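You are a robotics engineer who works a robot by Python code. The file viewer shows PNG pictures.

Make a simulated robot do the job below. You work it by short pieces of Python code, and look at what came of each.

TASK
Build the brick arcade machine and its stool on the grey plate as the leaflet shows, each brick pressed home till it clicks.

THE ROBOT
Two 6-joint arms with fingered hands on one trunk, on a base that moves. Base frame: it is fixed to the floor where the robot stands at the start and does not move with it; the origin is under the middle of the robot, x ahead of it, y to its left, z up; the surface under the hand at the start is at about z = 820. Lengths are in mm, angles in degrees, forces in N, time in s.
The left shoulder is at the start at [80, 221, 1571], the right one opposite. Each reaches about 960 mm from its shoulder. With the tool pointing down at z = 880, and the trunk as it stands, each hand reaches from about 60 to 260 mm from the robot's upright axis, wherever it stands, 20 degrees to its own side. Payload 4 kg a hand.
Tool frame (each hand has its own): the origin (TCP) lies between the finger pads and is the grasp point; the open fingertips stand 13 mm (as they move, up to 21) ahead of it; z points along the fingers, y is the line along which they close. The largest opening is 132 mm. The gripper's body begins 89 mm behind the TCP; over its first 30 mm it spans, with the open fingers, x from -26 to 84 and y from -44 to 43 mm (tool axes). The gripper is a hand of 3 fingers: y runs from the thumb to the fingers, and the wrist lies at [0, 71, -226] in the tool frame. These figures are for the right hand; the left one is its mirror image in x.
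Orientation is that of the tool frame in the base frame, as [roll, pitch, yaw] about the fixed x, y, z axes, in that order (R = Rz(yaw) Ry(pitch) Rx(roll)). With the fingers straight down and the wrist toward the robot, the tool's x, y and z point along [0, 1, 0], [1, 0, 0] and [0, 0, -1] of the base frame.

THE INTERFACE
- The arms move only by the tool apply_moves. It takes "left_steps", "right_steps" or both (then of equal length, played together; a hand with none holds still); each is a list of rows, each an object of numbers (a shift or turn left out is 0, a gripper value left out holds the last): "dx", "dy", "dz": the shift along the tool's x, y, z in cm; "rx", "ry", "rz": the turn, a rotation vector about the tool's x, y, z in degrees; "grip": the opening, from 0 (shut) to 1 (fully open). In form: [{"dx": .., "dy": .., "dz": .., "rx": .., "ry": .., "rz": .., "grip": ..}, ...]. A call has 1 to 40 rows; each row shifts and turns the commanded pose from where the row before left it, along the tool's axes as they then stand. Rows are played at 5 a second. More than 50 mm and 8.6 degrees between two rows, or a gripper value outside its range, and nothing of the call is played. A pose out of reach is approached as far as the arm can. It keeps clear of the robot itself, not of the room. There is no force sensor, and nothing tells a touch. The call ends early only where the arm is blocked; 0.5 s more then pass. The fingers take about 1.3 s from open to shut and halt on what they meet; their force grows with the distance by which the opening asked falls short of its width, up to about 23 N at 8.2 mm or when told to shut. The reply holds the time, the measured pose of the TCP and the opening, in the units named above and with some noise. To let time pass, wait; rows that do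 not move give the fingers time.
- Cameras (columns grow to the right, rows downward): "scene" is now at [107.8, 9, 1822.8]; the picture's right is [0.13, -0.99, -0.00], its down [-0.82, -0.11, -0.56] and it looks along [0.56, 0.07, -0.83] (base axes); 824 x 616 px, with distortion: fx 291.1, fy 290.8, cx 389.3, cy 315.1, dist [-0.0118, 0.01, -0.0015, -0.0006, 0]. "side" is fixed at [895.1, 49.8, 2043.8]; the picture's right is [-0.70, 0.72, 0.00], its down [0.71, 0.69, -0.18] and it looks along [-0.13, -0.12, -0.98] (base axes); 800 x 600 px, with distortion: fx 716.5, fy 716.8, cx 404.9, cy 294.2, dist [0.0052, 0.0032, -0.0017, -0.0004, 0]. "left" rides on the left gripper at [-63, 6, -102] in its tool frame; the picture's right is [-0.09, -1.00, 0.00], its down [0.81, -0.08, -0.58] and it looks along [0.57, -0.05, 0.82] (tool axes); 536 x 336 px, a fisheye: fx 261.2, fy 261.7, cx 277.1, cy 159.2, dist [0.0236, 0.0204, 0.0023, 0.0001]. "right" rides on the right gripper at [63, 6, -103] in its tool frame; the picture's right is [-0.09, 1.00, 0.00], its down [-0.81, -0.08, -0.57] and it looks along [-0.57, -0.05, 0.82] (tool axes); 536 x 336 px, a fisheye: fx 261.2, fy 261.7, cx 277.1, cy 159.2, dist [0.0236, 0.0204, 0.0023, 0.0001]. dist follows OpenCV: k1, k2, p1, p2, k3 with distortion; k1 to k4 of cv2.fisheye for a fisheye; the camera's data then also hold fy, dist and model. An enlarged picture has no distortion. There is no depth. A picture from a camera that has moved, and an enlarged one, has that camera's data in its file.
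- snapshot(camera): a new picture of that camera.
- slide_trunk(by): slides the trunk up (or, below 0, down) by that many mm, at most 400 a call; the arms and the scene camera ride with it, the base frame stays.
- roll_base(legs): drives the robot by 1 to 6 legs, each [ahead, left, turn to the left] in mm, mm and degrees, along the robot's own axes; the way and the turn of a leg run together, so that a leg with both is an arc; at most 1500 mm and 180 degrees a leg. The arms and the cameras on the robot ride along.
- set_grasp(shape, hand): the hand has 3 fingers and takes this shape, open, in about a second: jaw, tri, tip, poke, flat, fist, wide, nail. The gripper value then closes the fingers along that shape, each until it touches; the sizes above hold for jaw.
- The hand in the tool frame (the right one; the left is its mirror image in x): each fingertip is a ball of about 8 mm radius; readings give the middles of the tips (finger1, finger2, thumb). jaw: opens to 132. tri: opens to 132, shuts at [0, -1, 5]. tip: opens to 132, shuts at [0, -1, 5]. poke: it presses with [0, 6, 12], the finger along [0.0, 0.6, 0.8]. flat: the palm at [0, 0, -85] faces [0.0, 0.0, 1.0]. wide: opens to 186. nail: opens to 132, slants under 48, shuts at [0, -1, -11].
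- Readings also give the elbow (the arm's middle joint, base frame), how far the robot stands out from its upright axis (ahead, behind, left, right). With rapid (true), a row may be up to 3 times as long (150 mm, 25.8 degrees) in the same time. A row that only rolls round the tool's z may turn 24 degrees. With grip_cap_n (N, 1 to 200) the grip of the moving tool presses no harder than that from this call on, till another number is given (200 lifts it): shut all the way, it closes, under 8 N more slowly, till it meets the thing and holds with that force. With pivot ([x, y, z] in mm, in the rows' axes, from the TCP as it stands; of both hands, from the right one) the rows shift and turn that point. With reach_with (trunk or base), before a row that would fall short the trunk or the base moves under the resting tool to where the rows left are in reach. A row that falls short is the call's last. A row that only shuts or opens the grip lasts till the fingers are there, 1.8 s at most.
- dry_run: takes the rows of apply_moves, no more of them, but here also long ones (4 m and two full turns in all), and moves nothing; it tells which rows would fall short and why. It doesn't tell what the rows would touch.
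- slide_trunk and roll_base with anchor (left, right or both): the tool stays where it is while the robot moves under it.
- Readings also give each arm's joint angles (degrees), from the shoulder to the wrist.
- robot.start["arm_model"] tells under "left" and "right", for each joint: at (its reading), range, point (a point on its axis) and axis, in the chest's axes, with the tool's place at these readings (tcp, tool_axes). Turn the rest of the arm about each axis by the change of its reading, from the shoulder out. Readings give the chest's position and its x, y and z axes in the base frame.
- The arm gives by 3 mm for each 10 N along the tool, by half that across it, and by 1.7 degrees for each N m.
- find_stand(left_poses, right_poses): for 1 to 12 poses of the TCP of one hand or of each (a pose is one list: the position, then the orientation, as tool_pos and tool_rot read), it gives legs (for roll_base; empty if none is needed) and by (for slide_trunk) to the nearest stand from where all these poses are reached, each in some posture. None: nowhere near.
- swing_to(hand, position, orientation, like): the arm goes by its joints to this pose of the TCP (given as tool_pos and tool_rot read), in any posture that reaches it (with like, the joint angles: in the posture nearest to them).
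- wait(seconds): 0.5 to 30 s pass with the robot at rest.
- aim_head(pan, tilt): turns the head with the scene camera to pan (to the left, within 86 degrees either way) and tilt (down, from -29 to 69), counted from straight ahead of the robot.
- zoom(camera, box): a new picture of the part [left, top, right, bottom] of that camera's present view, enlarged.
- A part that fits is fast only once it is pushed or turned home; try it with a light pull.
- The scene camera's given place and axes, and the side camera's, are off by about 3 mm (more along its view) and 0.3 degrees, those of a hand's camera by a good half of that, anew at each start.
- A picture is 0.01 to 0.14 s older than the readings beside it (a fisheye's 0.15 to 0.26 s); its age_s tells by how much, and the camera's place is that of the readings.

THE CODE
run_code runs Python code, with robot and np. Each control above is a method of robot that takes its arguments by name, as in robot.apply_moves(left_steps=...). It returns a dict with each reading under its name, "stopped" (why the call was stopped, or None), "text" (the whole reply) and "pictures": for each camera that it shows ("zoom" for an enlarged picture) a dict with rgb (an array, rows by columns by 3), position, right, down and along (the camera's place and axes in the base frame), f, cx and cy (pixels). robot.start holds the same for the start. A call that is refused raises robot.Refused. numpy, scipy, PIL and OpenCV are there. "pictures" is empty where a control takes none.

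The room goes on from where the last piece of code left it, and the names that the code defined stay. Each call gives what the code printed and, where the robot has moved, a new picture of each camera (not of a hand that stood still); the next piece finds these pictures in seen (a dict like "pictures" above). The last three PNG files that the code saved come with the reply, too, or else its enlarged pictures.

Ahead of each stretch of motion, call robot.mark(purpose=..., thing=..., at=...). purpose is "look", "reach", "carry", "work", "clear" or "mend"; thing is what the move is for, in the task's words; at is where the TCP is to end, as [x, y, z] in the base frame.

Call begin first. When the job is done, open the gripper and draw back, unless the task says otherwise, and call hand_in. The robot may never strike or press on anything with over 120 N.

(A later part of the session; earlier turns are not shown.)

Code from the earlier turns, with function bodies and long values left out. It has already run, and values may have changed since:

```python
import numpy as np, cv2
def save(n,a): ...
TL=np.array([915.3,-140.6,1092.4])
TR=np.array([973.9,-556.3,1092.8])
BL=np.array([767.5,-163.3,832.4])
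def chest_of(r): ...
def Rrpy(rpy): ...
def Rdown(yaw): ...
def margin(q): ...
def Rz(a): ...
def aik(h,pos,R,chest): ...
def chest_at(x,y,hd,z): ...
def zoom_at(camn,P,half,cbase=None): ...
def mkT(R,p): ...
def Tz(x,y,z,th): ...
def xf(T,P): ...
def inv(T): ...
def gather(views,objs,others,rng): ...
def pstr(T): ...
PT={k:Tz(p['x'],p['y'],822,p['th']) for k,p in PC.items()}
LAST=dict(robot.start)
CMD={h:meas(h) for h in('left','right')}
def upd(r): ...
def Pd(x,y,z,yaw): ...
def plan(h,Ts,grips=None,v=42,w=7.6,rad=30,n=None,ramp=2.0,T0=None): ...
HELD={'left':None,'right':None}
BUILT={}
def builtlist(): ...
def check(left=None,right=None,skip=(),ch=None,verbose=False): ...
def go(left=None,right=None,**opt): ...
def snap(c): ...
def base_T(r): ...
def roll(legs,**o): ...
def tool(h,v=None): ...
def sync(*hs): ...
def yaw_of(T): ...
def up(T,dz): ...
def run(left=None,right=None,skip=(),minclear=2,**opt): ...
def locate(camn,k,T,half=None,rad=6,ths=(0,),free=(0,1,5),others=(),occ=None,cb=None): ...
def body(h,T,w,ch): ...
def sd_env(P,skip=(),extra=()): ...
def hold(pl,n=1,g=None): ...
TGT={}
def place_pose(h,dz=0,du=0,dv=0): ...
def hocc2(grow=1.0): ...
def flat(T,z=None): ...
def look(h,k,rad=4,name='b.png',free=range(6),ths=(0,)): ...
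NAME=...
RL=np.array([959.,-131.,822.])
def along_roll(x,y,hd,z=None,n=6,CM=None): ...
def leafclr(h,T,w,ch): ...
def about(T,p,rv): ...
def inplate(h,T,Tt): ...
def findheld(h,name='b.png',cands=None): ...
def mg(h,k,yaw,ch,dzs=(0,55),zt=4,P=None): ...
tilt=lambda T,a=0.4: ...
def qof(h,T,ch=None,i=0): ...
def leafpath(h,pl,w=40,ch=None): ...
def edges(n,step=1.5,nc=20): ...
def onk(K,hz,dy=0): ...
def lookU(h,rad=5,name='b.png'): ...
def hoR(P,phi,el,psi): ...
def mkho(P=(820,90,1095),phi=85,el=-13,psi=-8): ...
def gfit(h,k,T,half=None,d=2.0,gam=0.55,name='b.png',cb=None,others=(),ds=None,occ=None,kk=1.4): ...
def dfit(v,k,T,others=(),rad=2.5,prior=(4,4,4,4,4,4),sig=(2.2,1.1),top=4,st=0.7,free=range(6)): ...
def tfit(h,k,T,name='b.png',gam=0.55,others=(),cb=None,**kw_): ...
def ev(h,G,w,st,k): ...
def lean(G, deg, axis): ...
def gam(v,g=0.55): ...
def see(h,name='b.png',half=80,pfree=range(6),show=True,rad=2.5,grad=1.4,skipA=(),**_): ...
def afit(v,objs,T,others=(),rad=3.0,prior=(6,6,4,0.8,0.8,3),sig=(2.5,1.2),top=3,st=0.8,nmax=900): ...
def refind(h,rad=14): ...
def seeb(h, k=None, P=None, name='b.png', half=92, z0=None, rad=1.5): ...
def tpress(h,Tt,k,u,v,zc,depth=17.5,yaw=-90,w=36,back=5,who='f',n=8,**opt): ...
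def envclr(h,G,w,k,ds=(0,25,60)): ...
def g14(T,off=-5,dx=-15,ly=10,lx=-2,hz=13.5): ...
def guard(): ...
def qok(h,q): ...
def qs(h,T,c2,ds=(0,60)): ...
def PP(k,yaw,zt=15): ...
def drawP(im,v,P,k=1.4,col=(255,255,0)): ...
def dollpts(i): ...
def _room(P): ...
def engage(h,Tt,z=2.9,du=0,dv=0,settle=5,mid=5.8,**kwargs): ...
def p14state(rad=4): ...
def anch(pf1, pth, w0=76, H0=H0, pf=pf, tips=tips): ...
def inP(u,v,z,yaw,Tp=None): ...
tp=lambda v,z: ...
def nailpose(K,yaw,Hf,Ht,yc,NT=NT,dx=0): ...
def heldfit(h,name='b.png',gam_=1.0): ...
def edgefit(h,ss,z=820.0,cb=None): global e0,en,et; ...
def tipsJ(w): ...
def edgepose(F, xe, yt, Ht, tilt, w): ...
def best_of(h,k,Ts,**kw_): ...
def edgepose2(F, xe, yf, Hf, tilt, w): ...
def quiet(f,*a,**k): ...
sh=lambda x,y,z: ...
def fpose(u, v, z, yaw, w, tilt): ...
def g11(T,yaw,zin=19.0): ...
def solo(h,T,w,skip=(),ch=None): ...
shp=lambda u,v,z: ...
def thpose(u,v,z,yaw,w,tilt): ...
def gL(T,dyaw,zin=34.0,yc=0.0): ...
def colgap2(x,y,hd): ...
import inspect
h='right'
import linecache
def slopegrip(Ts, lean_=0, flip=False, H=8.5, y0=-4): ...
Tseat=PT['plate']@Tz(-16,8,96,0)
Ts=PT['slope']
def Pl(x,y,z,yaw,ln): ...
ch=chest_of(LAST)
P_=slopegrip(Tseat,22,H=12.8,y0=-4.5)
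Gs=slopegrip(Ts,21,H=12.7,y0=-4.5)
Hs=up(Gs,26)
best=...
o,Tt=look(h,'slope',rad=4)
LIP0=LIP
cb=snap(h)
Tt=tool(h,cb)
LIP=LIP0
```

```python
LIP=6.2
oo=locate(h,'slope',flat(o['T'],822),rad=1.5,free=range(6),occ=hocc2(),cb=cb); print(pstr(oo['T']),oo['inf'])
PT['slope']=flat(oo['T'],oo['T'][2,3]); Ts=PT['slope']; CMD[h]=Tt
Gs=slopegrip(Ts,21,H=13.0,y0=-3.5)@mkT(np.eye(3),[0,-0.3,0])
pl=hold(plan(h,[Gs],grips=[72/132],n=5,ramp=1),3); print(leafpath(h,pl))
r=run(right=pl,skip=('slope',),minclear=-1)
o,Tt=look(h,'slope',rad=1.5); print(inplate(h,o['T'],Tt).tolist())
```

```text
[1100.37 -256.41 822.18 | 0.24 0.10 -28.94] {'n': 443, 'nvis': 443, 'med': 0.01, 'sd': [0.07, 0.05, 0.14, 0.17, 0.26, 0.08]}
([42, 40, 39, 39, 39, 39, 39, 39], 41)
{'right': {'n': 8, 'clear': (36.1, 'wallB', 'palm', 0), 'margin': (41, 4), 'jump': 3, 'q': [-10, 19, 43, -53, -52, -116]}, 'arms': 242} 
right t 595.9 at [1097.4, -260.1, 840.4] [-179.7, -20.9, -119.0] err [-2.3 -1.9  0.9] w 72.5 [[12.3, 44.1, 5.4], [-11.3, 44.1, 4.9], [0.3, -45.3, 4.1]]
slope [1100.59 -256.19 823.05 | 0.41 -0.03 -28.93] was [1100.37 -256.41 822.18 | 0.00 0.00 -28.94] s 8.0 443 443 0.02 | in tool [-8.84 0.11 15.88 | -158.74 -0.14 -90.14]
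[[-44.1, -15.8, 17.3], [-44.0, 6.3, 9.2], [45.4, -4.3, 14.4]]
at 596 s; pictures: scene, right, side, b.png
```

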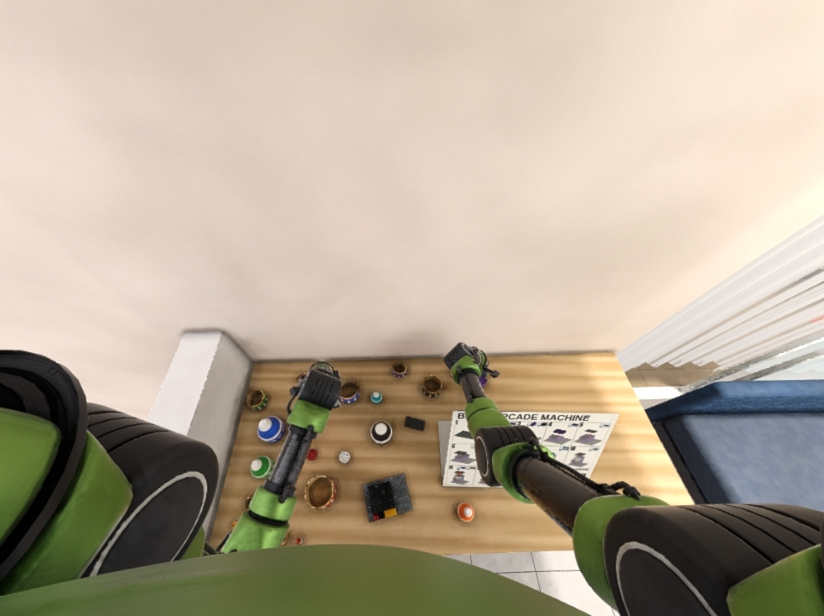

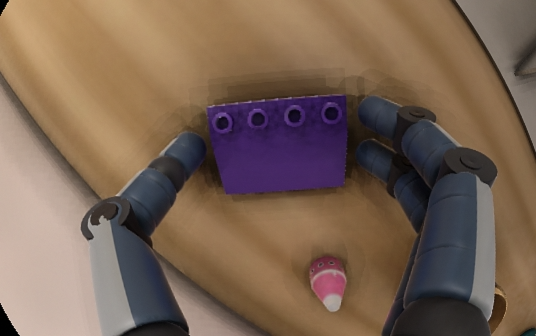

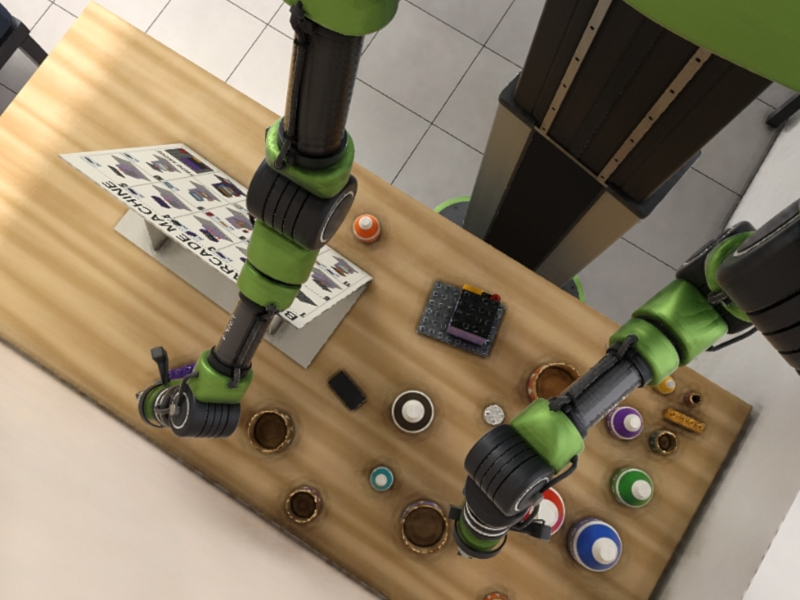

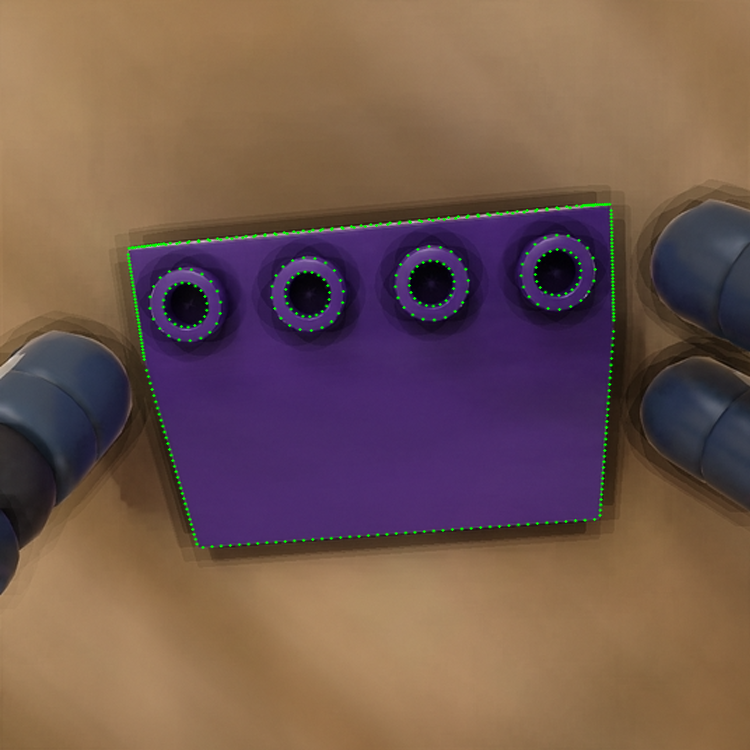

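```python
A=up(CMD[h],-0.9)
r=go(right=[(A,None),(A,0.0),(A,0.0)],grip_cap_n=12)
robot.mark(purpose='carry',thing=NAME['slope'],at=up(A,30)[:3,3].round().tolist())
HELD[h]=('slope',inv(up(Tt,-0.9))@o['T']); TGT['slope']=Tz(-16,8,96,0); Tsl=PT.pop('slope')
r=go(right=hold(plan(h,[up(A,28)],n=4,ramp=1),1))
Tt=findheld(h)
```

```text
right t 597.4 at [1098.1, -260.0, 840.8] [-179.7, -20.9, -119.0] err [-1.6 -1.8  2.2] w 58.5 [[12.5, 37.9, 4.6], [-11.9, 38.2, 5.1], [0.5, -38.2, 4.3]]
right t 598.6 at [1097.5, -258.8, 867.5] [179.9, -21.2, -118.9] err [-2.2 -0.6  0.9] w 58.7 [[12.5, 37.9, 4.6], [-11.9, 38.2, 5.1], [0.5, -38.2, 4.3]]
in hand [-8.97 1.17 14.97 | -158.77 0.25 -90.23] was [-8.52 0.11 15.04 | -158.74 -0.14 -90.14] world [1099.33 -255.29 848.77 | 0.02 0.01 -28.75] 388 388 0.0
[[-36.8, -16.1, 17.5], [-37.0, 6.5, 8.2], [39.4, -5.2, 13.3]]
at 599 s; pictures: scene, right, side, b.png
```

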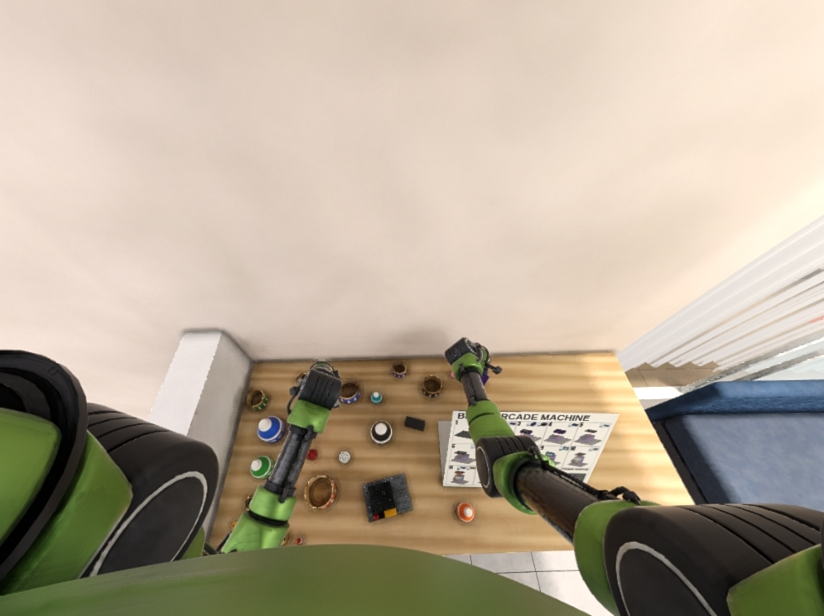

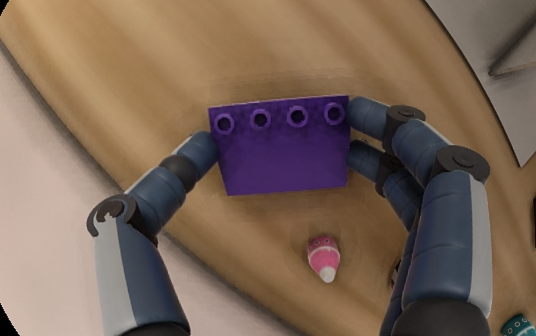

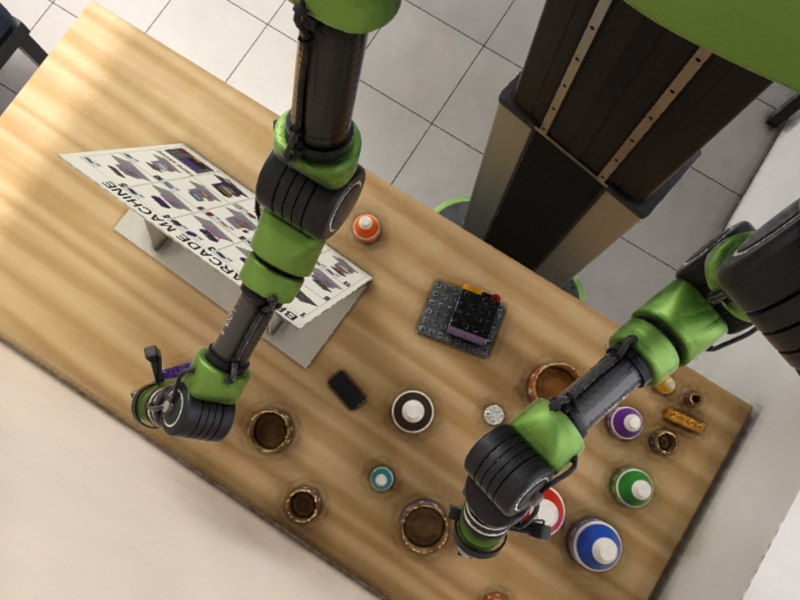

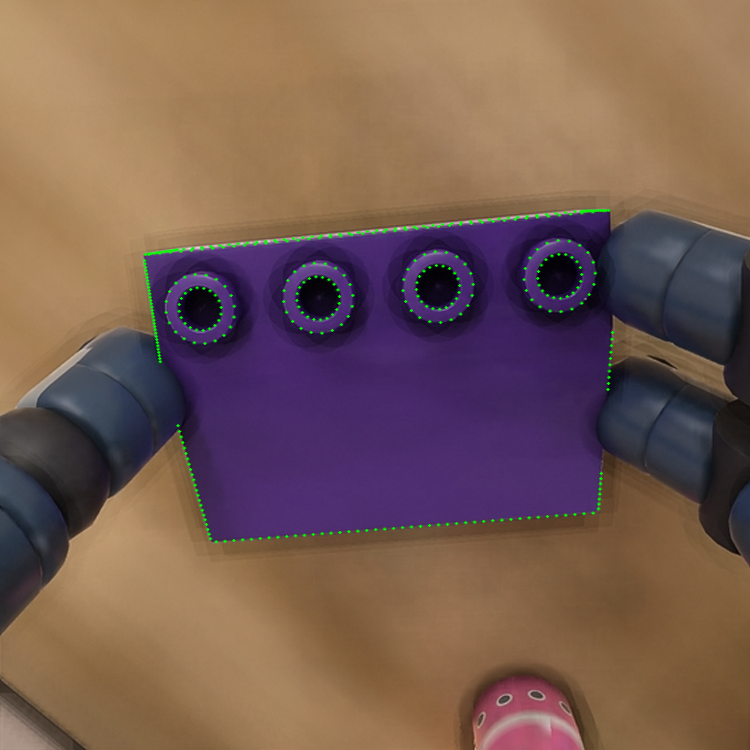

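```python
o,Tt=Tt; HELD['right']=('slope',inv(Tt)@o['T'])
To=PT['o14']; th=yaw_of(To); Tso=PT['plate']@Tz(-16,-24,96,0)
def both(h,T,w,ch,skip=()):
    P,r,lab,q=body(h,T,w,ch)
    if q is None: return None
    s=aik(h,T[:3,3],T[:3,:3],ch)[0]
    return [(round(margin(x)),int(x[0]),int(x[1]),int(x[4])) for x in s]
Pp=place_pose('right',0)
for st in [(324.8,44.9,1.7),(250,45,-10),(240,55,-5),(220,70,0),(220,90,-5),(200,100,0)]:
    c_=chest_at(*st,1586); print(st,'R slope',both('right',Pp,60,c_)[0] if both('right',Pp,60,c_) else None)
    for nm,dy,w in(('V',0,24),('L19',90,72),('L-161',-90,72)):
        A=Pd(To[0,3],To[1,3],822+14,th+dy); B=Pd(Tso[0,3],Tso[1,3],Tso[2,3]+14,yaw_of(Tso)+dy)
        print('   ',nm,both('left',A,w,c_),both('left',B,w,c_),(solo('left',A,w,skip=('o14',),ch=c_) or [None])[0])
```

```text
(324.8, 44.9, 1.7) R slope (4, -38, 10, -111)
    V [(36, 40, -30, -30), (15, 40, -30, 30)] [(35, -55, -3, -80), (24, -55, -3, 80)] (-1.7, 'doll16', 'fing')
    L19 [(39, 12, -22, -76), (25, 12, -22, 76)] [(-8, -48, 10, -122), (-8, -48, 10, 122)] (4.3, 'doll15', 'fing')
    L-161 [(22, 49, -17, -93), (17, 49, -17, 93)] [(28, -40, -9, -52), (6, -40, -9, 52)] (-41.5, 'wallL', 'wrist')
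(250, 45, -10) R slope (17, -43, 32, -97)
    V [(32, 49, -25, -31), (11, 49, -25, 31)] [(39, -38, -2, -76), (23, -38, -2, 76)] (-1.7, 'doll16', 'fing')
    L19 [(39, 26, -17, -75), (26, 26, -17, 75)] [(-6, -32, 12, -120), (-6, -32, 12, 120)] (4.3, 'doll15', 'fing')
    L-161 [(22, 58, -12, -92), (18, 58, -12, 92)] [(35, -22, -7, -55), (10, -22, -7, 55)] (-42.1, 'wallL', 'wrist')
(240, 55, -5) R slope (15, -37, 28, -99)
    V [(14, 34, -23, -28), (-1, 34, -23, 28)] [(40, -42, 2, -75), (23, -42, 2, 75)] (-1.7, 'doll16', 'fing')
    L19 [(35, 15, -14, -79), (24, 15, -14, 79)] [(-3, -37, 18, -118), (-3, -37, 18, 118)] (4.3, 'doll15', 'fing')
    L-161 [(26, 46, -11, -88), (21, 46, -11, 88)] [(34, -27, -2, -55), (10, -27, -2, 55)] (-43.4, 'wallL', 'wrist')
(220, 70, 0) R slope (15, -30, 25, -99)
    V [(-7, 19, -20, -28), (-16, 19, -20, 28)] [(42, -45, 9, -72), (23, -45, 9, 72)] (-1.7, 'doll16', 'fing')
    L19 [(31, 5, -8, -83), (23, 5, -8, 83)] [(2, -41, 27, -113), (2, -41, 27, 113)] (4.3, 'doll15', 'fing')
    L-161 [(31, 33, -8, -84), (23, 33, -8, 84)] [(35, -32, 4, -54), (10, -32, 4, 54)] (-44.6, 'wallL', 'wrist')
(220, 90, -5) R slope (18, -33, 27, -97)
    V [(-5, 22, -23, -27), (-14, 22, -23, 27)] [(40, -43, 9, -74), (24, -43, 9, 74)] (-1.7, 'doll16', 'fing')
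    L19 [(30, 7, -11, -84), (23, 7, -11, 84)] [(0, -38, 26, -114), (0, -38, 26, 114)] (4.3, 'doll15', 'fing')
    L-161 [(31, 38, -12, -83), (23, 38, -12, 83)] [(32, -30, 3, -53), (8, -30, 3, 53)] (-44.6, 'wallL', 'wrist')
(200, 100, 0) R slope (18, -26, 26, -97)
    V [(8, 10, -18, -29), (-5, 10, -18, 29)] [(43, -46, 15, -71), (24, -46, 15, 71)] (-1.7, 'doll16', 'fing')
    L19 [(28, 0, -6, -87), (21, 0, -6, 87)] [(9, -42, 37, -106), (0, -42, 37, 106)] (4.3, 'doll15', 'fing')
    L-161 [(35, 26, -8, -79), (25, 26, -8, 79)] [(34, -34, 10, -52), (10, -34, 10, 52)] (-45.5, 'wallL', 'wrist')
at 599 s; pictures: none, as the robot has not moved
```

```python
v=zoom_at('side',np.array([575,365,830.]),70,snap('side')); save('z.png',v['rgb'])
```

```text
at 599 s; pictures: z.png
```

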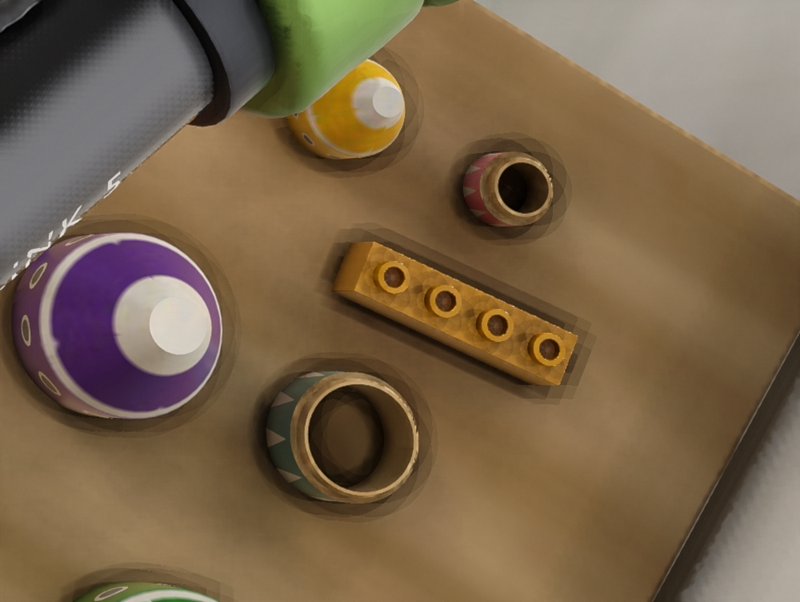

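```python
def q_of(h,T,ch,neg=True):
    s=aik(h,T[:3,3],T[:3,:3],ch)
    if not s: return None
    return s[0][0] if (s[0][0][4]<0)==neg else s[0][1]
A=Pd(To[0,3],To[1,3],822+18,th); B=Pd(Tso[0,3],Tso[1,3],Tso[2,3]+18,yaw_of(Tso))
res=[]
for x in range(170,300,15):
  for y in range(-20,140,15):
    for hd in range(-20,12,4):
      for z in (1586,1540,1500):
        c_=chest_at(x,y,hd,z); qs=[q_of('left',T,c_) for T in (A,up(A,40),up(A,130),B,up(B,40))]+[q_of('right',T,c_) for T in (Pp,up(Pp,25))]
        if any(q is None for q in qs): continue
        mL=min(margin(q) for q in qs[:5]); mR=min(margin(q) for q in qs[5:]); el=min(max(q[1]+24,15-q[0]) for q in qs[:3]); j5=min(abs(q[4]) for q in qs[:3])
        res.append((round(min(mL-4,mR,el*3)),x,y,hd,z,round(mL),round(mR),round(el),round(j5),qs[0].round().tolist(),qs[2].round().tolist()))
res.sort(reverse=True)
for r_ in res[:15]: print(r_)
```

```text
(11, 230, 130, 4, 1586, 15, 11, 18, 32, [-3.0, -21.0, 90.0, -22.0, -32.0, -148.0], [-3.0, -27.0, 117.0, -14.0, -52.0, -157.0])
(11, 230, -20, 0, 1586, 18, 11, 4, 35, [40.0, -15.0, 86.0, 24.0, -35.0, 143.0], [40.0, -20.0, 112.0, 17.0, -55.0, 154.0])
(11, 215, 130, 8, 1586, 15, 11, 23, 33, [-8.0, -17.0, 87.0, -22.0, -33.0, -147.0], [-8.0, -22.0, 114.0, -15.0, -54.0, -157.0])
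(11, 200, 130, 8, 1586, 15, 12, 23, 34, [-8.0, -15.0, 86.0, -22.0, -34.0, -147.0], [-8.0, -20.0, 112.0, -15.0, -54.0, -157.0])
(11, 185, 130, 8, 1586, 15, 14, 23, 34, [-8.0, -13.0, 84.0, -22.0, -34.0, -147.0], [-8.0, -18.0, 110.0, -15.0, -55.0, -157.0])
(11, 170, 130, 8, 1586, 15, 15, 23, 34, [-8.0, -11.0, 82.0, -21.0, -34.0, -148.0], [-8.0, -15.0, 109.0, -15.0, -55.0, -157.0])
(10, 245, 130, 4, 1586, 15, 10, 17, 31, [-2.0, -23.0, 92.0, -22.0, -31.0, -148.0], [-2.0, -29.0, 118.0, -14.0, -51.0, -157.0])
(10, 230, 130, 8, 1586, 16, 10, 23, 33, [-8.0, -19.0, 89.0, -22.0, -33.0, -147.0], [-8.0, -25.0, 115.0, -15.0, -53.0, -156.0])
(10, 215, 130, 4, 1586, 14, 12, 18, 33, [-3.0, -19.0, 89.0, -21.0, -33.0, -148.0], [-3.0, -25.0, 115.0, -14.0, -52.0, -158.0])
(10, 200, 130, 4, 1586, 14, 13, 18, 33, [-3.0, -17.0, 87.0, -21.0, -33.0, -148.0], [-3.0, -22.0, 114.0, -14.0, -53.0, -158.0])
(10, 200, -20, -4, 1540, 14, 11, 6, 42, [43.0, -16.0, 95.0, 19.0, -42.0, 150.0], [43.0, -18.0, 118.0, 15.0, -62.0, 158.0])
(10, 185, 130, 4, 1586, 14, 15, 18, 34, [-3.0, -15.0, 86.0, -21.0, -34.0, -149.0], [-3.0, -20.0, 112.0, -14.0, -54.0, -158.0])
(10, 170, 130, 4, 1586, 14, 16, 18, 34, [-3.0, -13.0, 84.0, -21.0, -34.0, -149.0], [-3.0, -18.0, 111.0, -14.0, -54.0, -158.0])
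(9, 260, 130, 4, 1586, 15, 9, 17, 30, [-2.0, -25.0, 93.0, -22.0, -30.0, -147.0], [-2.0, -32.0, 119.0, -15.0, -50.0, -157.0])
(9, 260, 130, 0, 1586, 13, 9, 11, 29, [4.0, -27.0, 94.0, -21.0, -29.0, -150.0], [4.0, -34.0, 121.0, -13.0, -48.0, -159.0])
at 599 s; pictures: none, as the robot has not moved
```

```python
print(LAST['text'][600:])
res=[]
for x in range(170,340,15):
  for y in range(100,260,15):
    for hd in range(-28,16,4):
      for z in (1586,1540):
        c_=chest_at(x,y,hd,z); qs=[q_of('left',T,c_) for T in (A,up(A,40),up(A,110),B,up(B,40))]+[q_of('right',T,c_) for T in (Pp,up(Pp,25))]
        if any(q is None for q in qs) or qs[0][5]>0: continue
        mL=min(margin(q) for q in qs[:5]); mR=min(margin(q) for q in qs[5:]); el=min(max(q[1]+24,15-q[0]) for q in qs[:3]); j5=min(abs(q[4]) for q in qs[:3])
        res.append((round(min(mL-4,mR,el*3)),x,y,hd,z,round(mL),round(mR),round(el),round(j5),qs[0].round().tolist(),qs[5].round().tolist()))
res.sort(reverse=True)
for r_ in res[:25]: print(r_)
```

```text
1231.9]
right joints allow a turn about the tool's z of: [50.0, -30.0]
trunk travel left (down, up): [-840.0, 0.0]
robot x, y, heading: [559.7, -27.7, 2.4]
stands out: [603.0, 290.0, 304.0, 304.0]
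chest position: [562.9, -28.1, 1587.8]
chest axes: [[0.9991, 0.0421, -0.0015], [-0.0421, 0.9991, -0.0002], [0.0015, 0.0002, 1.0]]
head pan, tilt: [7.3, 55.6]
(28, 185, 250, -16, 1586, 33, 28, 23, 44, [-8.0, -23.0, 91.0, -39.0, -44.0, -114.0], [-26.0, 35.0, 34.0, -44.0, -82.0, -99.0])
(28, 170, 250, -12, 1586, 32, 28, 26, 44, [-11.0, -19.0, 89.0, -38.0, -44.0, -116.0], [-22.0, 35.0, 35.0, -44.0, -82.0, -100.0])
(27, 185, 235, -16, 1586, 32, 27, 19, 41, [-4.0, -24.0, 92.0, -38.0, -41.0, -118.0], [-28.0, 36.0, 32.0, -44.0, -82.0, -98.0])
(27, 185, 220, -16, 1586, 32, 27, 15, 39, [0.0, -24.0, 92.0, -36.0, -39.0, -123.0], [-29.0, 38.0, 29.0, -44.0, -82.0, -96.0])
(27, 170, 235, -12, 1586, 35, 27, 23, 42, [-8.0, -20.0, 89.0, -37.0, -42.0, -120.0], [-23.0, 36.0, 33.0, -44.0, -82.0, -98.0])
(27, 170, 220, -12, 1586, 35, 27, 19, 40, [-4.0, -20.0, 90.0, -35.0, -40.0, -124.0], [-25.0, 37.0, 31.0, -44.0, -83.0, -96.0])
(26, 200, 250, -16, 1586, 32, 26, 25, 44, [-10.0, -25.0, 93.0, -41.0, -44.0, -111.0], [-26.0, 31.0, 42.0, -44.0, -85.0, -102.0])
(26, 200, 250, -20, 1586, 30, 28, 20, 43, [-5.0, -27.0, 94.0, -41.0, -43.0, -112.0], [-30.0, 36.0, 33.0, -44.0, -82.0, -99.0])
(26, 200, 235, -20, 1586, 30, 28, 15, 40, [0.0, -28.0, 94.0, -39.0, -40.0, -116.0], [-32.0, 37.0, 31.0, -44.0, -82.0, -97.0])
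(26, 200, 220, -20, 1586, 30, 26, 10, 37, [5.0, -28.0, 95.0, -37.0, -37.0, -122.0], [-33.0, 39.0, 28.0, -44.0, -82.0, -95.0])
(26, 185, 250, -12, 1586, 34, 26, 28, 45, [-13.0, -21.0, 90.0, -39.0, -45.0, -114.0], [-22.0, 30.0, 43.0, -44.0, -85.0, -102.0])
(26, 170, 205, -12, 1586, 32, 26, 15, 38, [0.0, -21.0, 90.0, -33.0, -38.0, -129.0], [-26.0, 39.0, 28.0, -43.0, -83.0, -94.0])
(25, 215, 250, -20, 1586, 29, 26, 22, 44, [-7.0, -29.0, 95.0, -42.0, -44.0, -108.0], [-30.0, 31.0, 41.0, -44.0, -84.0, -101.0])
(25, 215, 235, -20, 1586, 29, 25, 17, 40, [-2.0, -30.0, 95.0, -41.0, -40.0, -113.0], [-32.0, 32.0, 40.0, -44.0, -85.0, -100.0])
(25, 215, 220, -20, 1586, 29, 25, 11, 37, [4.0, -30.0, 96.0, -38.0, -37.0, -119.0], [-33.0, 33.0, 38.0, -43.0, -85.0, -98.0])
(25, 200, 235, -16, 1586, 31, 25, 21, 42, [-6.0, -26.0, 93.0, -39.0, -42.0, -116.0], [-28.0, 32.0, 41.0, -44.0, -85.0, -100.0])
(25, 200, 220, -16, 1586, 31, 25, 16, 39, [-1.0, -26.0, 93.0, -37.0, -39.0, -121.0], [-29.0, 33.0, 39.0, -43.0, -86.0, -99.0])
(25, 185, 235, -12, 1586, 34, 25, 24, 43, [-9.0, -22.0, 91.0, -38.0, -43.0, -118.0], [-24.0, 31.0, 41.0, -44.0, -85.0, -100.0])
(25, 185, 220, -12, 1586, 33, 25, 20, 40, [-5.0, -22.0, 91.0, -36.0, -40.0, -122.0], [-25.0, 32.0, 40.0, -43.0, -86.0, -99.0])
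(25, 170, 235, -8, 1586, 30, 25, 27, 43, [-12.0, -17.0, 88.0, -37.0, -43.0, -119.0], [-19.0, 31.0, 42.0, -44.0, -85.0, -101.0])
(25, 170, 220, -8, 1586, 36, 25, 24, 41, [-9.0, -18.0, 88.0, -35.0, -41.0, -123.0], [-21.0, 32.0, 41.0, -43.0, -86.0, -99.0])
(24, 230, 250, -20, 1586, 28, 24, 25, 45, [-10.0, -30.0, 96.0, -44.0, -45.0, -105.0], [-31.0, 27.0, 48.0, -44.0, -86.0, -103.0])
(24, 230, 235, -20, 1586, 28, 24, 19, 41, [-4.0, -31.0, 96.0, -42.0, -41.0, -110.0], [-32.0, 28.0, 47.0, -43.0, -87.0, -102.0])
(24, 215, 250, -16, 1586, 31, 24, 27, 45, [-12.0, -27.0, 94.0, -42.0, -45.0, -108.0], [-27.0, 27.0, 48.0, -44.0, -87.0, -103.0])
(24, 215, 250, -24, 1586, 28, 28, 16, 42, [-1.0, -31.0, 96.0, -42.0, -42.0, -109.0], [-34.0, 36.0, 32.0, -44.0, -81.0, -99.0])
at 599 s; pictures: none, as the robot has not moved
```

```python
save('s0.png',cv2.resize(robot.start['pictures']['scene']['rgb'],None,fx=1.6,fy=1.6,interpolation=cv2.INTER_CUBIC)); save('s1.png',cv2.resize(robot.start['pictures']['side']['rgb'],None,fx=1.3,fy=1.3,interpolation=cv2.INTER_CUBIC))
print(robot.start['stands out'])
```

```text
[807.0, 290.0, 292.0, 295.0]
at 599 s; pictures: s0.png, s1.png
```

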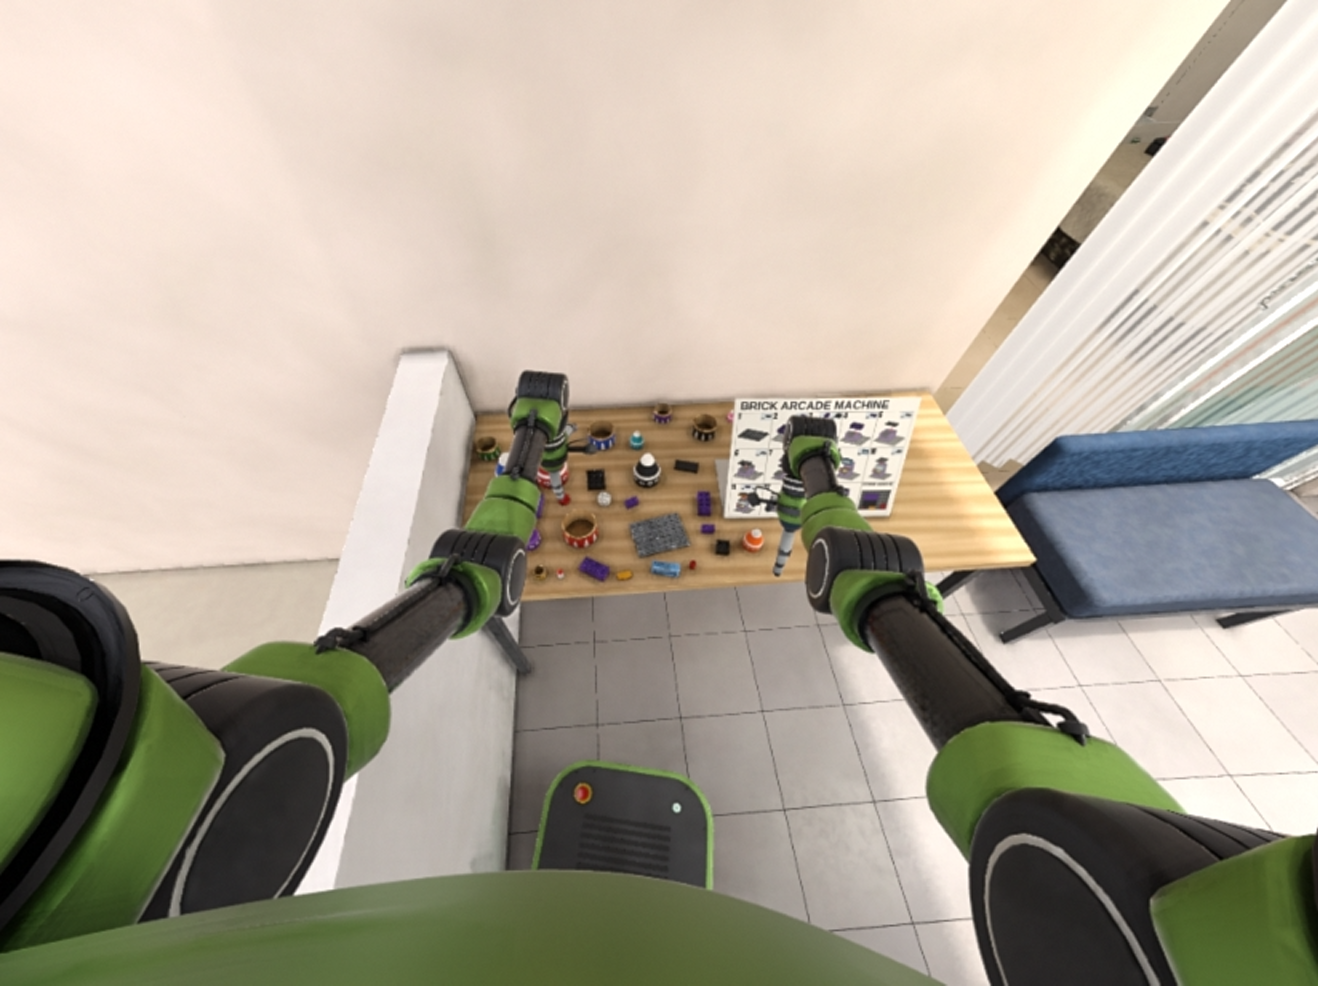

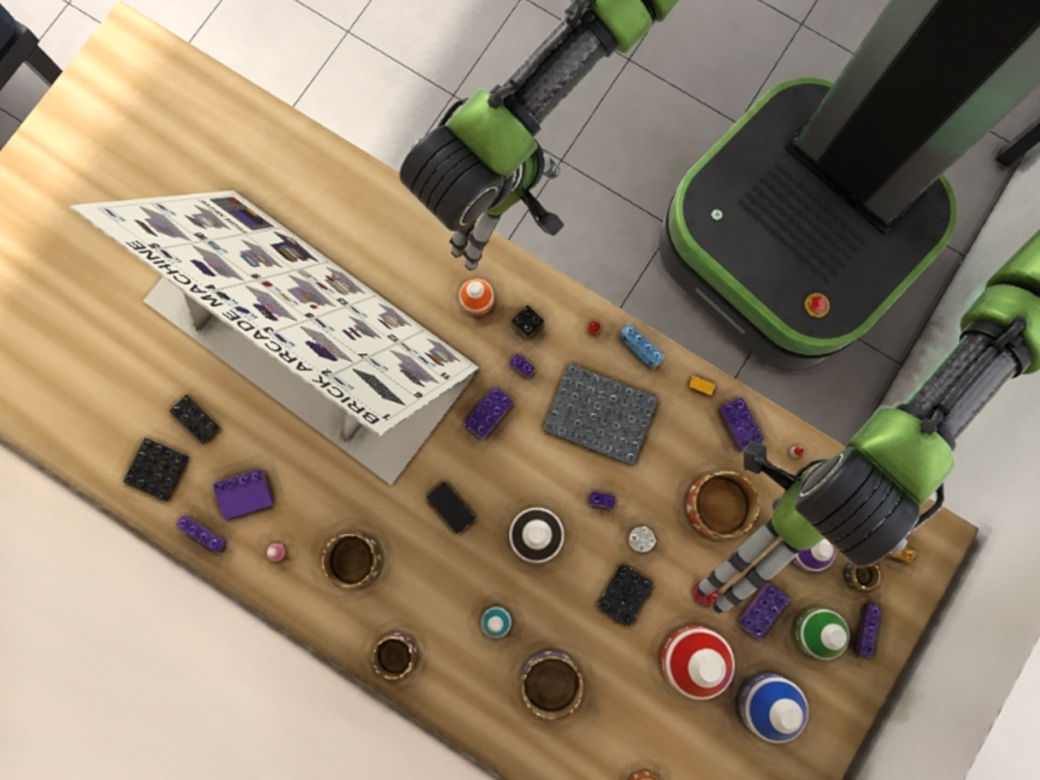

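```python
def wallgap(x,y,hd):
    P=xf(Tz(x,y,0,hd),[(170,130,0),(-170,130,0)]); return float(np.min(-((P[:,0]-469)*(-0.2048)+(P[:,1]-450)*0.9788))-120)
print(wallgap(0,0,0),wallgap(324.8,44.9,1.7))
def vgrip(T,ln=0,H=14,roll=0,x0=0):
    R=Rdown(yaw_of(T))@Rrpy([roll,ln,0]); return mkT(R,xf(T,[x0,0,H])-R@[0,0,4.6])
res=[]
for ln in (-12,-6,0,6,12):
  A=vgrip(To,ln); B=vgrip(Tso,ln); rs=[]
  for x in range(180,330,15):
    for y in range(20,150,15):
      for hd in range(-12,20,4):
        if wallgap(x,y,hd)<35: continue
        c_=chest_at(x,y,hd,1586); qs=[q_of('left',T,c_) for T in (A,up(A,40),up(A,110),B,up(B,40))]+[q_of('right',T,c_) for T in (Pp,up(Pp,25))]
        if any(q is None for q in qs) or qs[0][5]>0: continue
        mL=min(margin(q) for q in qs[:5]); mR=min(margin(q) for q in qs[5:]); el=min(max(q[1]+24,15-q[0]) for q in qs[:3])
        rs.append((round(min(mL,mR,el*3),1),ln,x,y,hd,round(mL),round(mR),round(el),round(wallgap(x,y,hd)),qs[0].round().tolist(),qs[5].round().tolist()))
  rs.sort(reverse=True)
  for r_ in rs[:4]: print(r_)
```

```text
62.34880000000001 89.13755933731676
(12.4, -12, 180, 80, 8, 14, 12, 22, 42, [-7.0, -9.0, 80.0, -34.0, -38.0, -146.0], [-20.0, 25.0, 52.0, -39.0, -99.0, -92.0])
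(11.7, -12, 180, 95, 12, 17, 12, 29, 38, [-14.0, -7.0, 78.0, -36.0, -40.0, -142.0], [-14.0, 20.0, 59.0, -40.0, -100.0, -95.0])
(11.1, -12, 180, 80, 12, 14, 11, 26, 52, [-11.0, -7.0, 78.0, -34.0, -39.0, -145.0], [-16.0, 21.0, 57.0, -39.0, -100.0, -93.0])
(10.8, -12, 195, 80, 8, 14, 11, 22, 45, [-7.0, -12.0, 82.0, -34.0, -38.0, -146.0], [-20.0, 22.0, 56.0, -39.0, -100.0, -92.0])
(11.7, -6, 180, 95, 12, 13, 12, 25, 38, [-10.0, -8.0, 80.0, -27.0, -36.0, -149.0], [-14.0, 20.0, 59.0, -40.0, -100.0, -95.0])
(10.3, -6, 195, 95, 12, 13, 10, 25, 41, [-10.0, -11.0, 82.0, -27.0, -36.0, -149.0], [-15.0, 17.0, 63.0, -40.0, -101.0, -95.0])
(10.2, -6, 180, 80, 16, 10, 10, 27, 41, [-12.0, -6.0, 77.0, -24.0, -35.0, -152.0], [-11.0, 18.0, 62.0, -39.0, -101.0, -94.0])
(9.6, -6, 180, 80, 12, 10, 11, 22, 52, [-7.0, -8.0, 80.0, -24.0, -35.0, -153.0], [-16.0, 21.0, 57.0, -39.0, -100.0, -93.0])
(8.0, 0, 180, 95, 12, 8, 12, 20, 38, [-5.0, -9.0, 81.0, -15.0, -33.0, -158.0], [-14.0, 20.0, 59.0, -40.0, -100.0, -95.0])
(7.7, 0, 240, 110, 12, 11, 8, 22, 35, [-7.0, -18.0, 88.0, -18.0, -32.0, -154.0], [-16.0, 9.0, 74.0, -40.0, -104.0, -96.0])
(7.6, 0, 195, 95, 12, 8, 10, 20, 41, [-5.0, -12.0, 83.0, -14.0, -32.0, -159.0], [-15.0, 17.0, 63.0, -40.0, -101.0, -95.0])
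(7.4, 0, 225, 95, 16, 8, 7, 24, 35, [-9.0, -14.0, 85.0, -15.0, -32.0, -158.0], [-12.0, 10.0, 73.0, -40.0, -104.0, -95.0])
(3.8, 6, 315, 125, 12, 4, 4, 17, 36, [-2.0, -29.0, 95.0, -3.0, -25.0, -167.0], [-19.0, -2.0, 88.0, -39.0, -108.0, -95.0])
(3.0, 6, 240, 110, 12, 3, 8, 16, 35, [-1.0, -19.0, 89.0, -2.0, -29.0, -168.0], [-16.0, 9.0, 74.0, -40.0, -104.0, -96.0])
(2.0, 6, 255, 110, 12, 2, 7, 16, 38, [-1.0, -21.0, 90.0, -1.0, -28.0, -170.0], [-17.0, 7.0, 77.0, -40.0, -105.0, -96.0])
(2.0, 6, 180, 95, 12, 2, 12, 16, 38, [-1.0, -10.0, 81.0, -1.0, -31.0, -170.0], [-14.0, 20.0, 59.0, -40.0, -100.0, -95.0])
at 599 s; pictures: none, as the robot has not moved
```

```python
S0=robot.start['pictures']['scene']; S1=robot.start['pictures']['side']
def rayof(v,px,K,dist):
    p=cv2.undistortPoints(np.array([[px]],float),K,np.array(dist))[0,0]; d=np.array(v['right'])*p[0]+np.array(v['down'])*p[1]+np.array(v['along']); return np.array(v['position'],float),d/np.linalg.norm(d)
Ks=np.array([[291.1,0,389.3],[0,290.8,315.1],[0,0,1]]); ds=[-0.0118,0.01,-0.0015,-0.0006,0]; Kd=np.array([[716.5,0,404.9],[0,716.8,294.2],[0,0,1]]); dd=[0.0052,0.0032,-0.0017,-0.0004,0]
def tri2(a,b):
    M_=np.c_[a[1],-b[1]]; t=np.linalg.lstsq(M_,b[0]-a[0],rcond=None)[0]; return (a[0]+a[1]*t[0]+b[0]+b[1]*t[1])/2
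def atz(r_,z): return r_[0]+r_[1]*(z-r_[0][2])/r_[1][2]
g=tri2(rayof(S0,(676/1.6,807/1.6),Ks,ds),rayof(S1,(717/1.3,214/1.3),Kd,dd)); print(g)
for px in [(533,865),(540,820),(552,785),(575,765),(640,766),(690,778),(708,800),(713,860)]: print(atz(rayof(S0,(px[0]/1.6,px[1]/1.6),Ks,ds),g[2]-10).round())
print('side')
for px in [(955,230),(945,250),(880,320),(845,345),(800,355),(668,230),(675,190),(760,95),(810,80)]: print(atz(rayof(S1,(px[0]/1.3,px[1]/1.3),Kd,dd),g[2]-10).round())
print('wall foot')
for px in [(516,690),(513,740),(509,830),(507,865)]:
    p=atz(rayof(S0,(px[0]/1.6,px[1]/1.6),Ks,ds),0); print(p.round(),round(-((p[0]-469)*(-0.2048)+(p[1]-450)*0.9788)))
p=atz(rayof(S0,(525/1.6,668/1.6),Ks,ds),0); print('table leg foot',p.round())
```

```text
[ 153.73519063 -137.13077733  271.52948387]
[-24. 234. 262.]
[ 75. 238. 262.]
[162. 222. 262.]
[221. 166. 262.]
[242. -24. 262.]
[ 230. -171.  262.]
[ 182. -225.  262.]
[  47. -242.  262.]
side
[-157.  224.  262.]
[-111.  236.  262.]
[ 89. 236. 262.]
[175. 220. 262.]
[251. 170. 262.]
[ 243. -188.  262.]
[ 171. -236.  262.]
[-102. -249.  262.]
[-199. -197.  262.]
wall foot
[454. 456.   0.] -9
[288. 424.   0.] -11
[ 31. 369.   0.] -10
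[-57. 351.   0.] -11
table leg foot [537. 442.   0.]
at 599 s; pictures: none, as the robot has not moved
```

```python
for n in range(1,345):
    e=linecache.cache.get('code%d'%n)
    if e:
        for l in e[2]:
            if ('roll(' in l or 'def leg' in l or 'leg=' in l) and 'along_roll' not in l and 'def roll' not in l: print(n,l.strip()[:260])
print(TL,TR,BL,RL)
```

```text
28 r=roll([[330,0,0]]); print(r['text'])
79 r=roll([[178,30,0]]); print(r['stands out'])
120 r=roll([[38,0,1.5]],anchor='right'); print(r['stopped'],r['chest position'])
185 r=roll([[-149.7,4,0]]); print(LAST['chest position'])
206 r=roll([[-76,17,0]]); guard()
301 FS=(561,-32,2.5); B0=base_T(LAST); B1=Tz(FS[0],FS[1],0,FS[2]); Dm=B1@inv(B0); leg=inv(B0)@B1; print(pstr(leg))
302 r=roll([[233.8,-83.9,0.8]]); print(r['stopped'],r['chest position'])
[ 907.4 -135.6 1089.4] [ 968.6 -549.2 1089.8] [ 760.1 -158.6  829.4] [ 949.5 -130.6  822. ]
at 599 s; pictures: none, as the robot has not moved
```

```python
def allclr(h,T,w,ch,skip=(),n=5):
    P,r,lab,q=body(h,T,w,ch); out=[]
    for k,d in sd_env(P,tuple(skip)+tuple(BUILT),[b for b in builtlist() if b['name'] not in skip]).items():
        j=np.argmin(d-r); out.append((round(float(d[j]-r[j]),1),k,lab[j],int(j)))
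    return sorted(out)[:n]
ST=(195,85,10); c_=chest_at(*ST,1586)
for ln in (0,-6,-9,-12):
    for H in (14,):
        A=vgrip(To,ln,H); print(ln,H,allclr('left',A,21,c_,('o14',)),q_of('left',A,c_).round(),q_of('left',up(A,110),c_).round())
```

```text
0 14 [(1.4, 'doll10', 'fing', 5), (1.9, 'doll16', 'fing', 3), (3.2, 'wallL', 'cam', 24), (20.5, 'doll15', 'fing', 3), (55.0, 'doll7', 'fing', 8)] [  -0.  -13.   84.  -12.  -32. -163.] [  -0.  -17.  107.   -8.  -50. -168.]
-6 14 [(0.7, 'doll10', 'fing', 5), (1.5, 'doll16', 'fing', 3), (15.6, 'wallL', 'cam', 24), (19.1, 'doll15', 'fing', 3), (52.1, 'doll7', 'fing', 11)] [  -5.  -12.   83.  -25.  -35. -152.] [  -5.  -16.  106.  -18.  -52. -162.]
-9 14 [(0.3, 'doll10', 'fing', 5), (1.4, 'doll16', 'fing', 3), (18.3, 'doll15', 'fing', 6), (22.1, 'wallL', 'cam', 24), (50.2, 'doll7', 'fing', 11)] [  -8.  -11.   82.  -30.  -37. -148.] [  -8.  -16.  105.  -22.  -54. -159.]
-12 14 [(-0.0, 'doll10', 'fing', 5), (1.3, 'doll16', 'fing', 3), (16.1, 'doll15', 'fing', 12), (28.7, 'wallL', 'cam', 24), (47.8, 'doll7', 'fing', 14)] [ -10.  -10.   81.  -35.  -39. -144.] [ -10.  -15.  104.  -26.  -55. -157.]
at 599 s; pictures: none, as the robot has not moved
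```

```python
B0=base_T(LAST); B1=Tz(ST[0],ST[1],0,ST[2]); Dm=B1@inv(B0)
Ao=vgrip(To,-9,14)
Lw=inv(Dm)@Pl(562,372,965,-71,-9); print('left before roll',pstr(Lw))
for Rw in [Pl(1075,-90,985,-140,21),Pl(1075,-115,985,-140,21),Pl(1085,-130,990,-140,21),Pl(1060,-100,990,-150,21)]:
    plR=plan('right',[up(CMD['right'],25),Pl(1100,-215,945,-124,21),Rw],v=30,w=6,rad=30); n=len(plR)
    plL=plan('left',[Lw],n=n)
    a=along_roll(*ST,n=12,CM={'left':Lw,'right':Rw})
    lf=[]
    for t in np.linspace(0,1,12):
        p=np.array([559.7,-27.7,2.4])*(1-t)+np.array(ST)*t; lf.append(leafclr('right',Tz(p[0],p[1],0,p[2])@inv(B0)@Rw,60,chest_at(*p,1587))[0])
    print(pstr(Rw),n,check(plL,plR),min(leafpath('right',plR,60)[0]),a[:2],lf,pstr(a[2]['right']))
```

```text
left before roll [961.43 208.24 965.00 | 180.00 9.00 -78.60]
[1075.00 -90.00 985.00 | -180.00 -21.00 -140.00] 10 {'left': {'n': 10, 'clear': (86.5, 'doll11', 'fing', 9), 'margin': (14, 9), 'jump': 2, 'q': [-10, -16, 108, -23, -56, -158]}, 'right': {'n': 10, 'clear': (8.4, 'wallB', 'wrist', 9), 'margin': (18, 9), 'jump': 6, 'q': [-28, 22, 64, -43, -97, -108]}, 'arms': 116} 44 ((25.7, 'doll5', 'fing'), (8.5, 'wallB', 'wrist')) [120, 104, 86, 78, 83, 99, 110, 119, 136, 157, 182, 209] [714.01 91.40 985.00 | 180.00 -21.00 -132.40]
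[1075.00 -115.00 985.00 | -180.00 -21.00 -140.00] 9 {'left': {'n': 9, 'clear': (86.5, 'doll11', 'fing', 8), 'margin': (14, 8), 'jump': 3, 'q': [-10, -16, 108, -23, -56, -158]}, 'right': {'n': 9, 'clear': (14.6, 'wallB', 'wrist', 8), 'margin': (19, 8), 'jump': 6, 'q': [-26, 20, 67, -44, -96, -111]}, 'arms': 131} 44 ((25.7, 'doll5', 'fing'), (14.7, 'wallB', 'wrist')) [113, 97, 73, 58, 59, 75, 89, 95, 111, 132, 158, 186] [717.32 66.62 985.00 | 180.00 -21.00 -132.40]
[1085.00 -130.00 990.00 | -180.00 -21.00 -140.00] 9 {'left': {'n': 9, 'clear': (86.5, 'doll11', 'fing', 8), 'margin': (14, 8), 'jump': 3, 'q': [-10, -16, 108, -23, -56, -158]}, 'right': {'n': 9, 'clear': (8.7, 'wallB', 'wrist', 8), 'margin': (20, 8), 'jump': 6, 'q': [-24, 20, 68, -44, -95, -113]}, 'arms': 148} 44 ((25.7, 'doll5', 'fing'), (8.8, 'wallB', 'wrist')) [114, 105, 78, 58, 51, 61, 80, 83, 96, 117, 142, 169] [729.22 53.07 990.00 | 180.00 -21.00 -132.40]
[1060.00 -100.00 990.00 | 180.00 -21.00 -150.00] 10 {'left': {'n': 10, 'clear': (86.5, 'doll11', 'fing', 9), 'margin': (14, 9), 'jump': 2, 'q': [-10, -16, 108, -23, -56, -158]}, 'right': {'n': 10, 'clear': (9.0, 'wallB', 'wrist', 9), 'margin': (12, 9), 'jump': 7, 'q': [-26, 21, 66, -42, -103, -103]}, 'arms': 127} 44 ((25.7, 'doll5', 'fing'), (9.1, 'wallB', 'wrist')) [113, 88, 72, 67, 77, 82, 85, 98, 118, 143, 171, 200] [700.47 79.50 990.00 | -180.00 -21.00 -142.40]
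at 599 s; pictures: none, as the robot has not moved
```

```python
cands=[]
for Rw,mid in [(Pl(1050,-120,985,-135,18),Pl(1092,-215,945,-122,21)),(Pl(1060,-130,985,-135,14),Pl(1092,-215,945,-122,19)),(Pl(1045,-115,985,-128,18),Pl(1092,-215,945,-122,21)),(Pl(1065,-135,985,-140,12),Pl(1095,-215,945,-124,18))]:
    plR=plan('right',[up(CMD['right'],25),mid,Rw],v=30,w=6,rad=30); n=len(plR)
    plL=plan('left',[Lw],n=n)
    a=along_roll(*ST,n=12,CM={'left':Lw,'right':Rw})
    lf=[]
    for t in np.linspace(0,1,16):
        p=np.array([559.7,-27.7,2.4])*(1-t)+np.array(ST)*t; lf.append(leafclr('right',Tz(p[0],p[1],0,p[2])@inv(B0)@Rw,60,chest_at(*p,1587))[0])
    c=check(plL,plR); cands.append((plL,plR))
    print(pstr(Rw),n,c['right'],c['arms'],min(leafpath('right',plR,60)[0]),a[:2],min(lf),pstr(a[2]['right']))
```

```text
[1050.00 -120.00 985.00 | -180.00 -18.00 -135.00] 9 {'n': 9, 'clear': (34.9, 'wallB', 'palm', 2), 'margin': (21, 8), 'jump': 6, 'q': [-27, 12, 79, -43, -94, -114]} 106 44 ((25.7, 'doll5', 'fing'), (33.9, 'leaf', 'cam')) 34 [693.20 58.36 985.00 | -180.00 -18.00 -127.40]
[1060.00 -130.00 985.00 | -180.00 -14.00 -135.00] 9 {'n': 9, 'clear': (36.0, 'wallB', 'palm', 1), 'margin': (25, 8), 'jump': 6, 'q': [-24, 11, 82, -42, -90, -114]} 121 44 ((25.7, 'doll5', 'fing'), (22.3, 'leaf', 'cam')) 23 [704.43 49.77 985.00 | 180.00 -14.00 -127.40]
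[1045.00 -115.00 985.00 | 180.00 -18.00 -128.00] 9 {'n': 9, 'clear': (34.8, 'wallB', 'palm', 2), 'margin': (25, 8), 'jump': 6, 'q': [-28, 10, 81, -43, -90, -119]} 91 44 ((25.7, 'doll5', 'fing'), (34.4, 'leaf', 'cam')) 34 [687.58 62.65 985.00 | -180.00 -18.00 -120.40]
[1065.00 -135.00 985.00 | -180.00 -12.00 -140.00] 9 {'n': 9, 'clear': (35.4, 'wallB', 'palm', 3), 'margin': (24, 8), 'jump': 6, 'q': [-23, 11, 82, -42, -91, -110]} 132 44 ((25.7, 'doll5', 'fing'), (18.3, 'leaf', 'cam')) 19 [710.05 45.47 985.00 | -180.00 -12.00 -132.40]
at 599 s; pictures: none, as the robot has not moved
```

```python
Rw=Pl(1050,-106,988,-130,18)
plR=plan('right',[up(CMD['right'],25),Pl(1092,-215,945,-122,21),Rw],v=30,w=6,rad=30); plL=plan('left',[Lw],n=len(plR))
a=along_roll(*ST,n=16,CM={'left':Lw,'right':Rw}); print(a[:2]); assert a[0][0]>20 and a[1][0]>24
robot.mark(purpose='carry',thing=NAME['slope'],at=a[2]['right'][:3,3].round().tolist())
r=run(plL,plR)
d=inv(B0)@B1; dth=np.radians(yaw_of(d)); v_=Rz(-dth/2)@d[:3,3]*(dth/2)/np.sin(dth/2); leg=[round(float(v_[0]),1),round(float(v_[1]),1),round(float(np.degrees(dth)),1)]; print(leg)
r=roll([leg]); print(r['stopped'],r['chest position'],r['right_gripper_width'])
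```

```text
((27.2, 'doll5', 'fing'), (45.3, 'leaf', 'cam'))
{'left': {'n': 10, 'clear': (86.5, 'doll11', 'fing', 9), 'margin': (14, 9), 'jump': 2, 'q': [-10, -16, 108, -23, -56, -158]}, 'right': {'n': 10, 'clear': (34.6, 'wallB', 'palm', 3), 'margin': (23, 9), 'jump': 6, 'q': [-29, 12, 79, -43, -92, -117]}, 'arms': 91} 
left t 601.4 at [960.0, 206.8, 965.4] [180.0, 8.9, -78.6] err [-1.4 -1.4  0.4] w 23.5 [[-12.1, 20.0, 5.4], [12.4, 19.2, 5.1], [0.3, -21.1, 3.7]]
right t 601.4 at [1048.7, -106.0, 988.0] [179.9, -18.3, -129.8] err [-1.3  0.   0. ] w 58.7 [[12.5, 37.9, 4.6], [-11.9, 38.2, 5.1], [0.5, -38.2, 4.3]]
[-350.7, 151.5, 7.6]
[192.7, 83.2, 9.7] 604.4
left [560.1, 368.2, 966.2] [180.0, 8.9, -71.1] cmd [561.20 368.27 965.00 | 180.00 9.00 -71.30]
right [689.1, 69.4, 988.3] [-179.8, -18.3, -122.5] cmd [688.98 67.83 988.00 | -180.00 -18.00 -122.70]
None [197.3, 83.7, 1586.2] 58.7
at 604 s; pictures: scene, right, left, side
```

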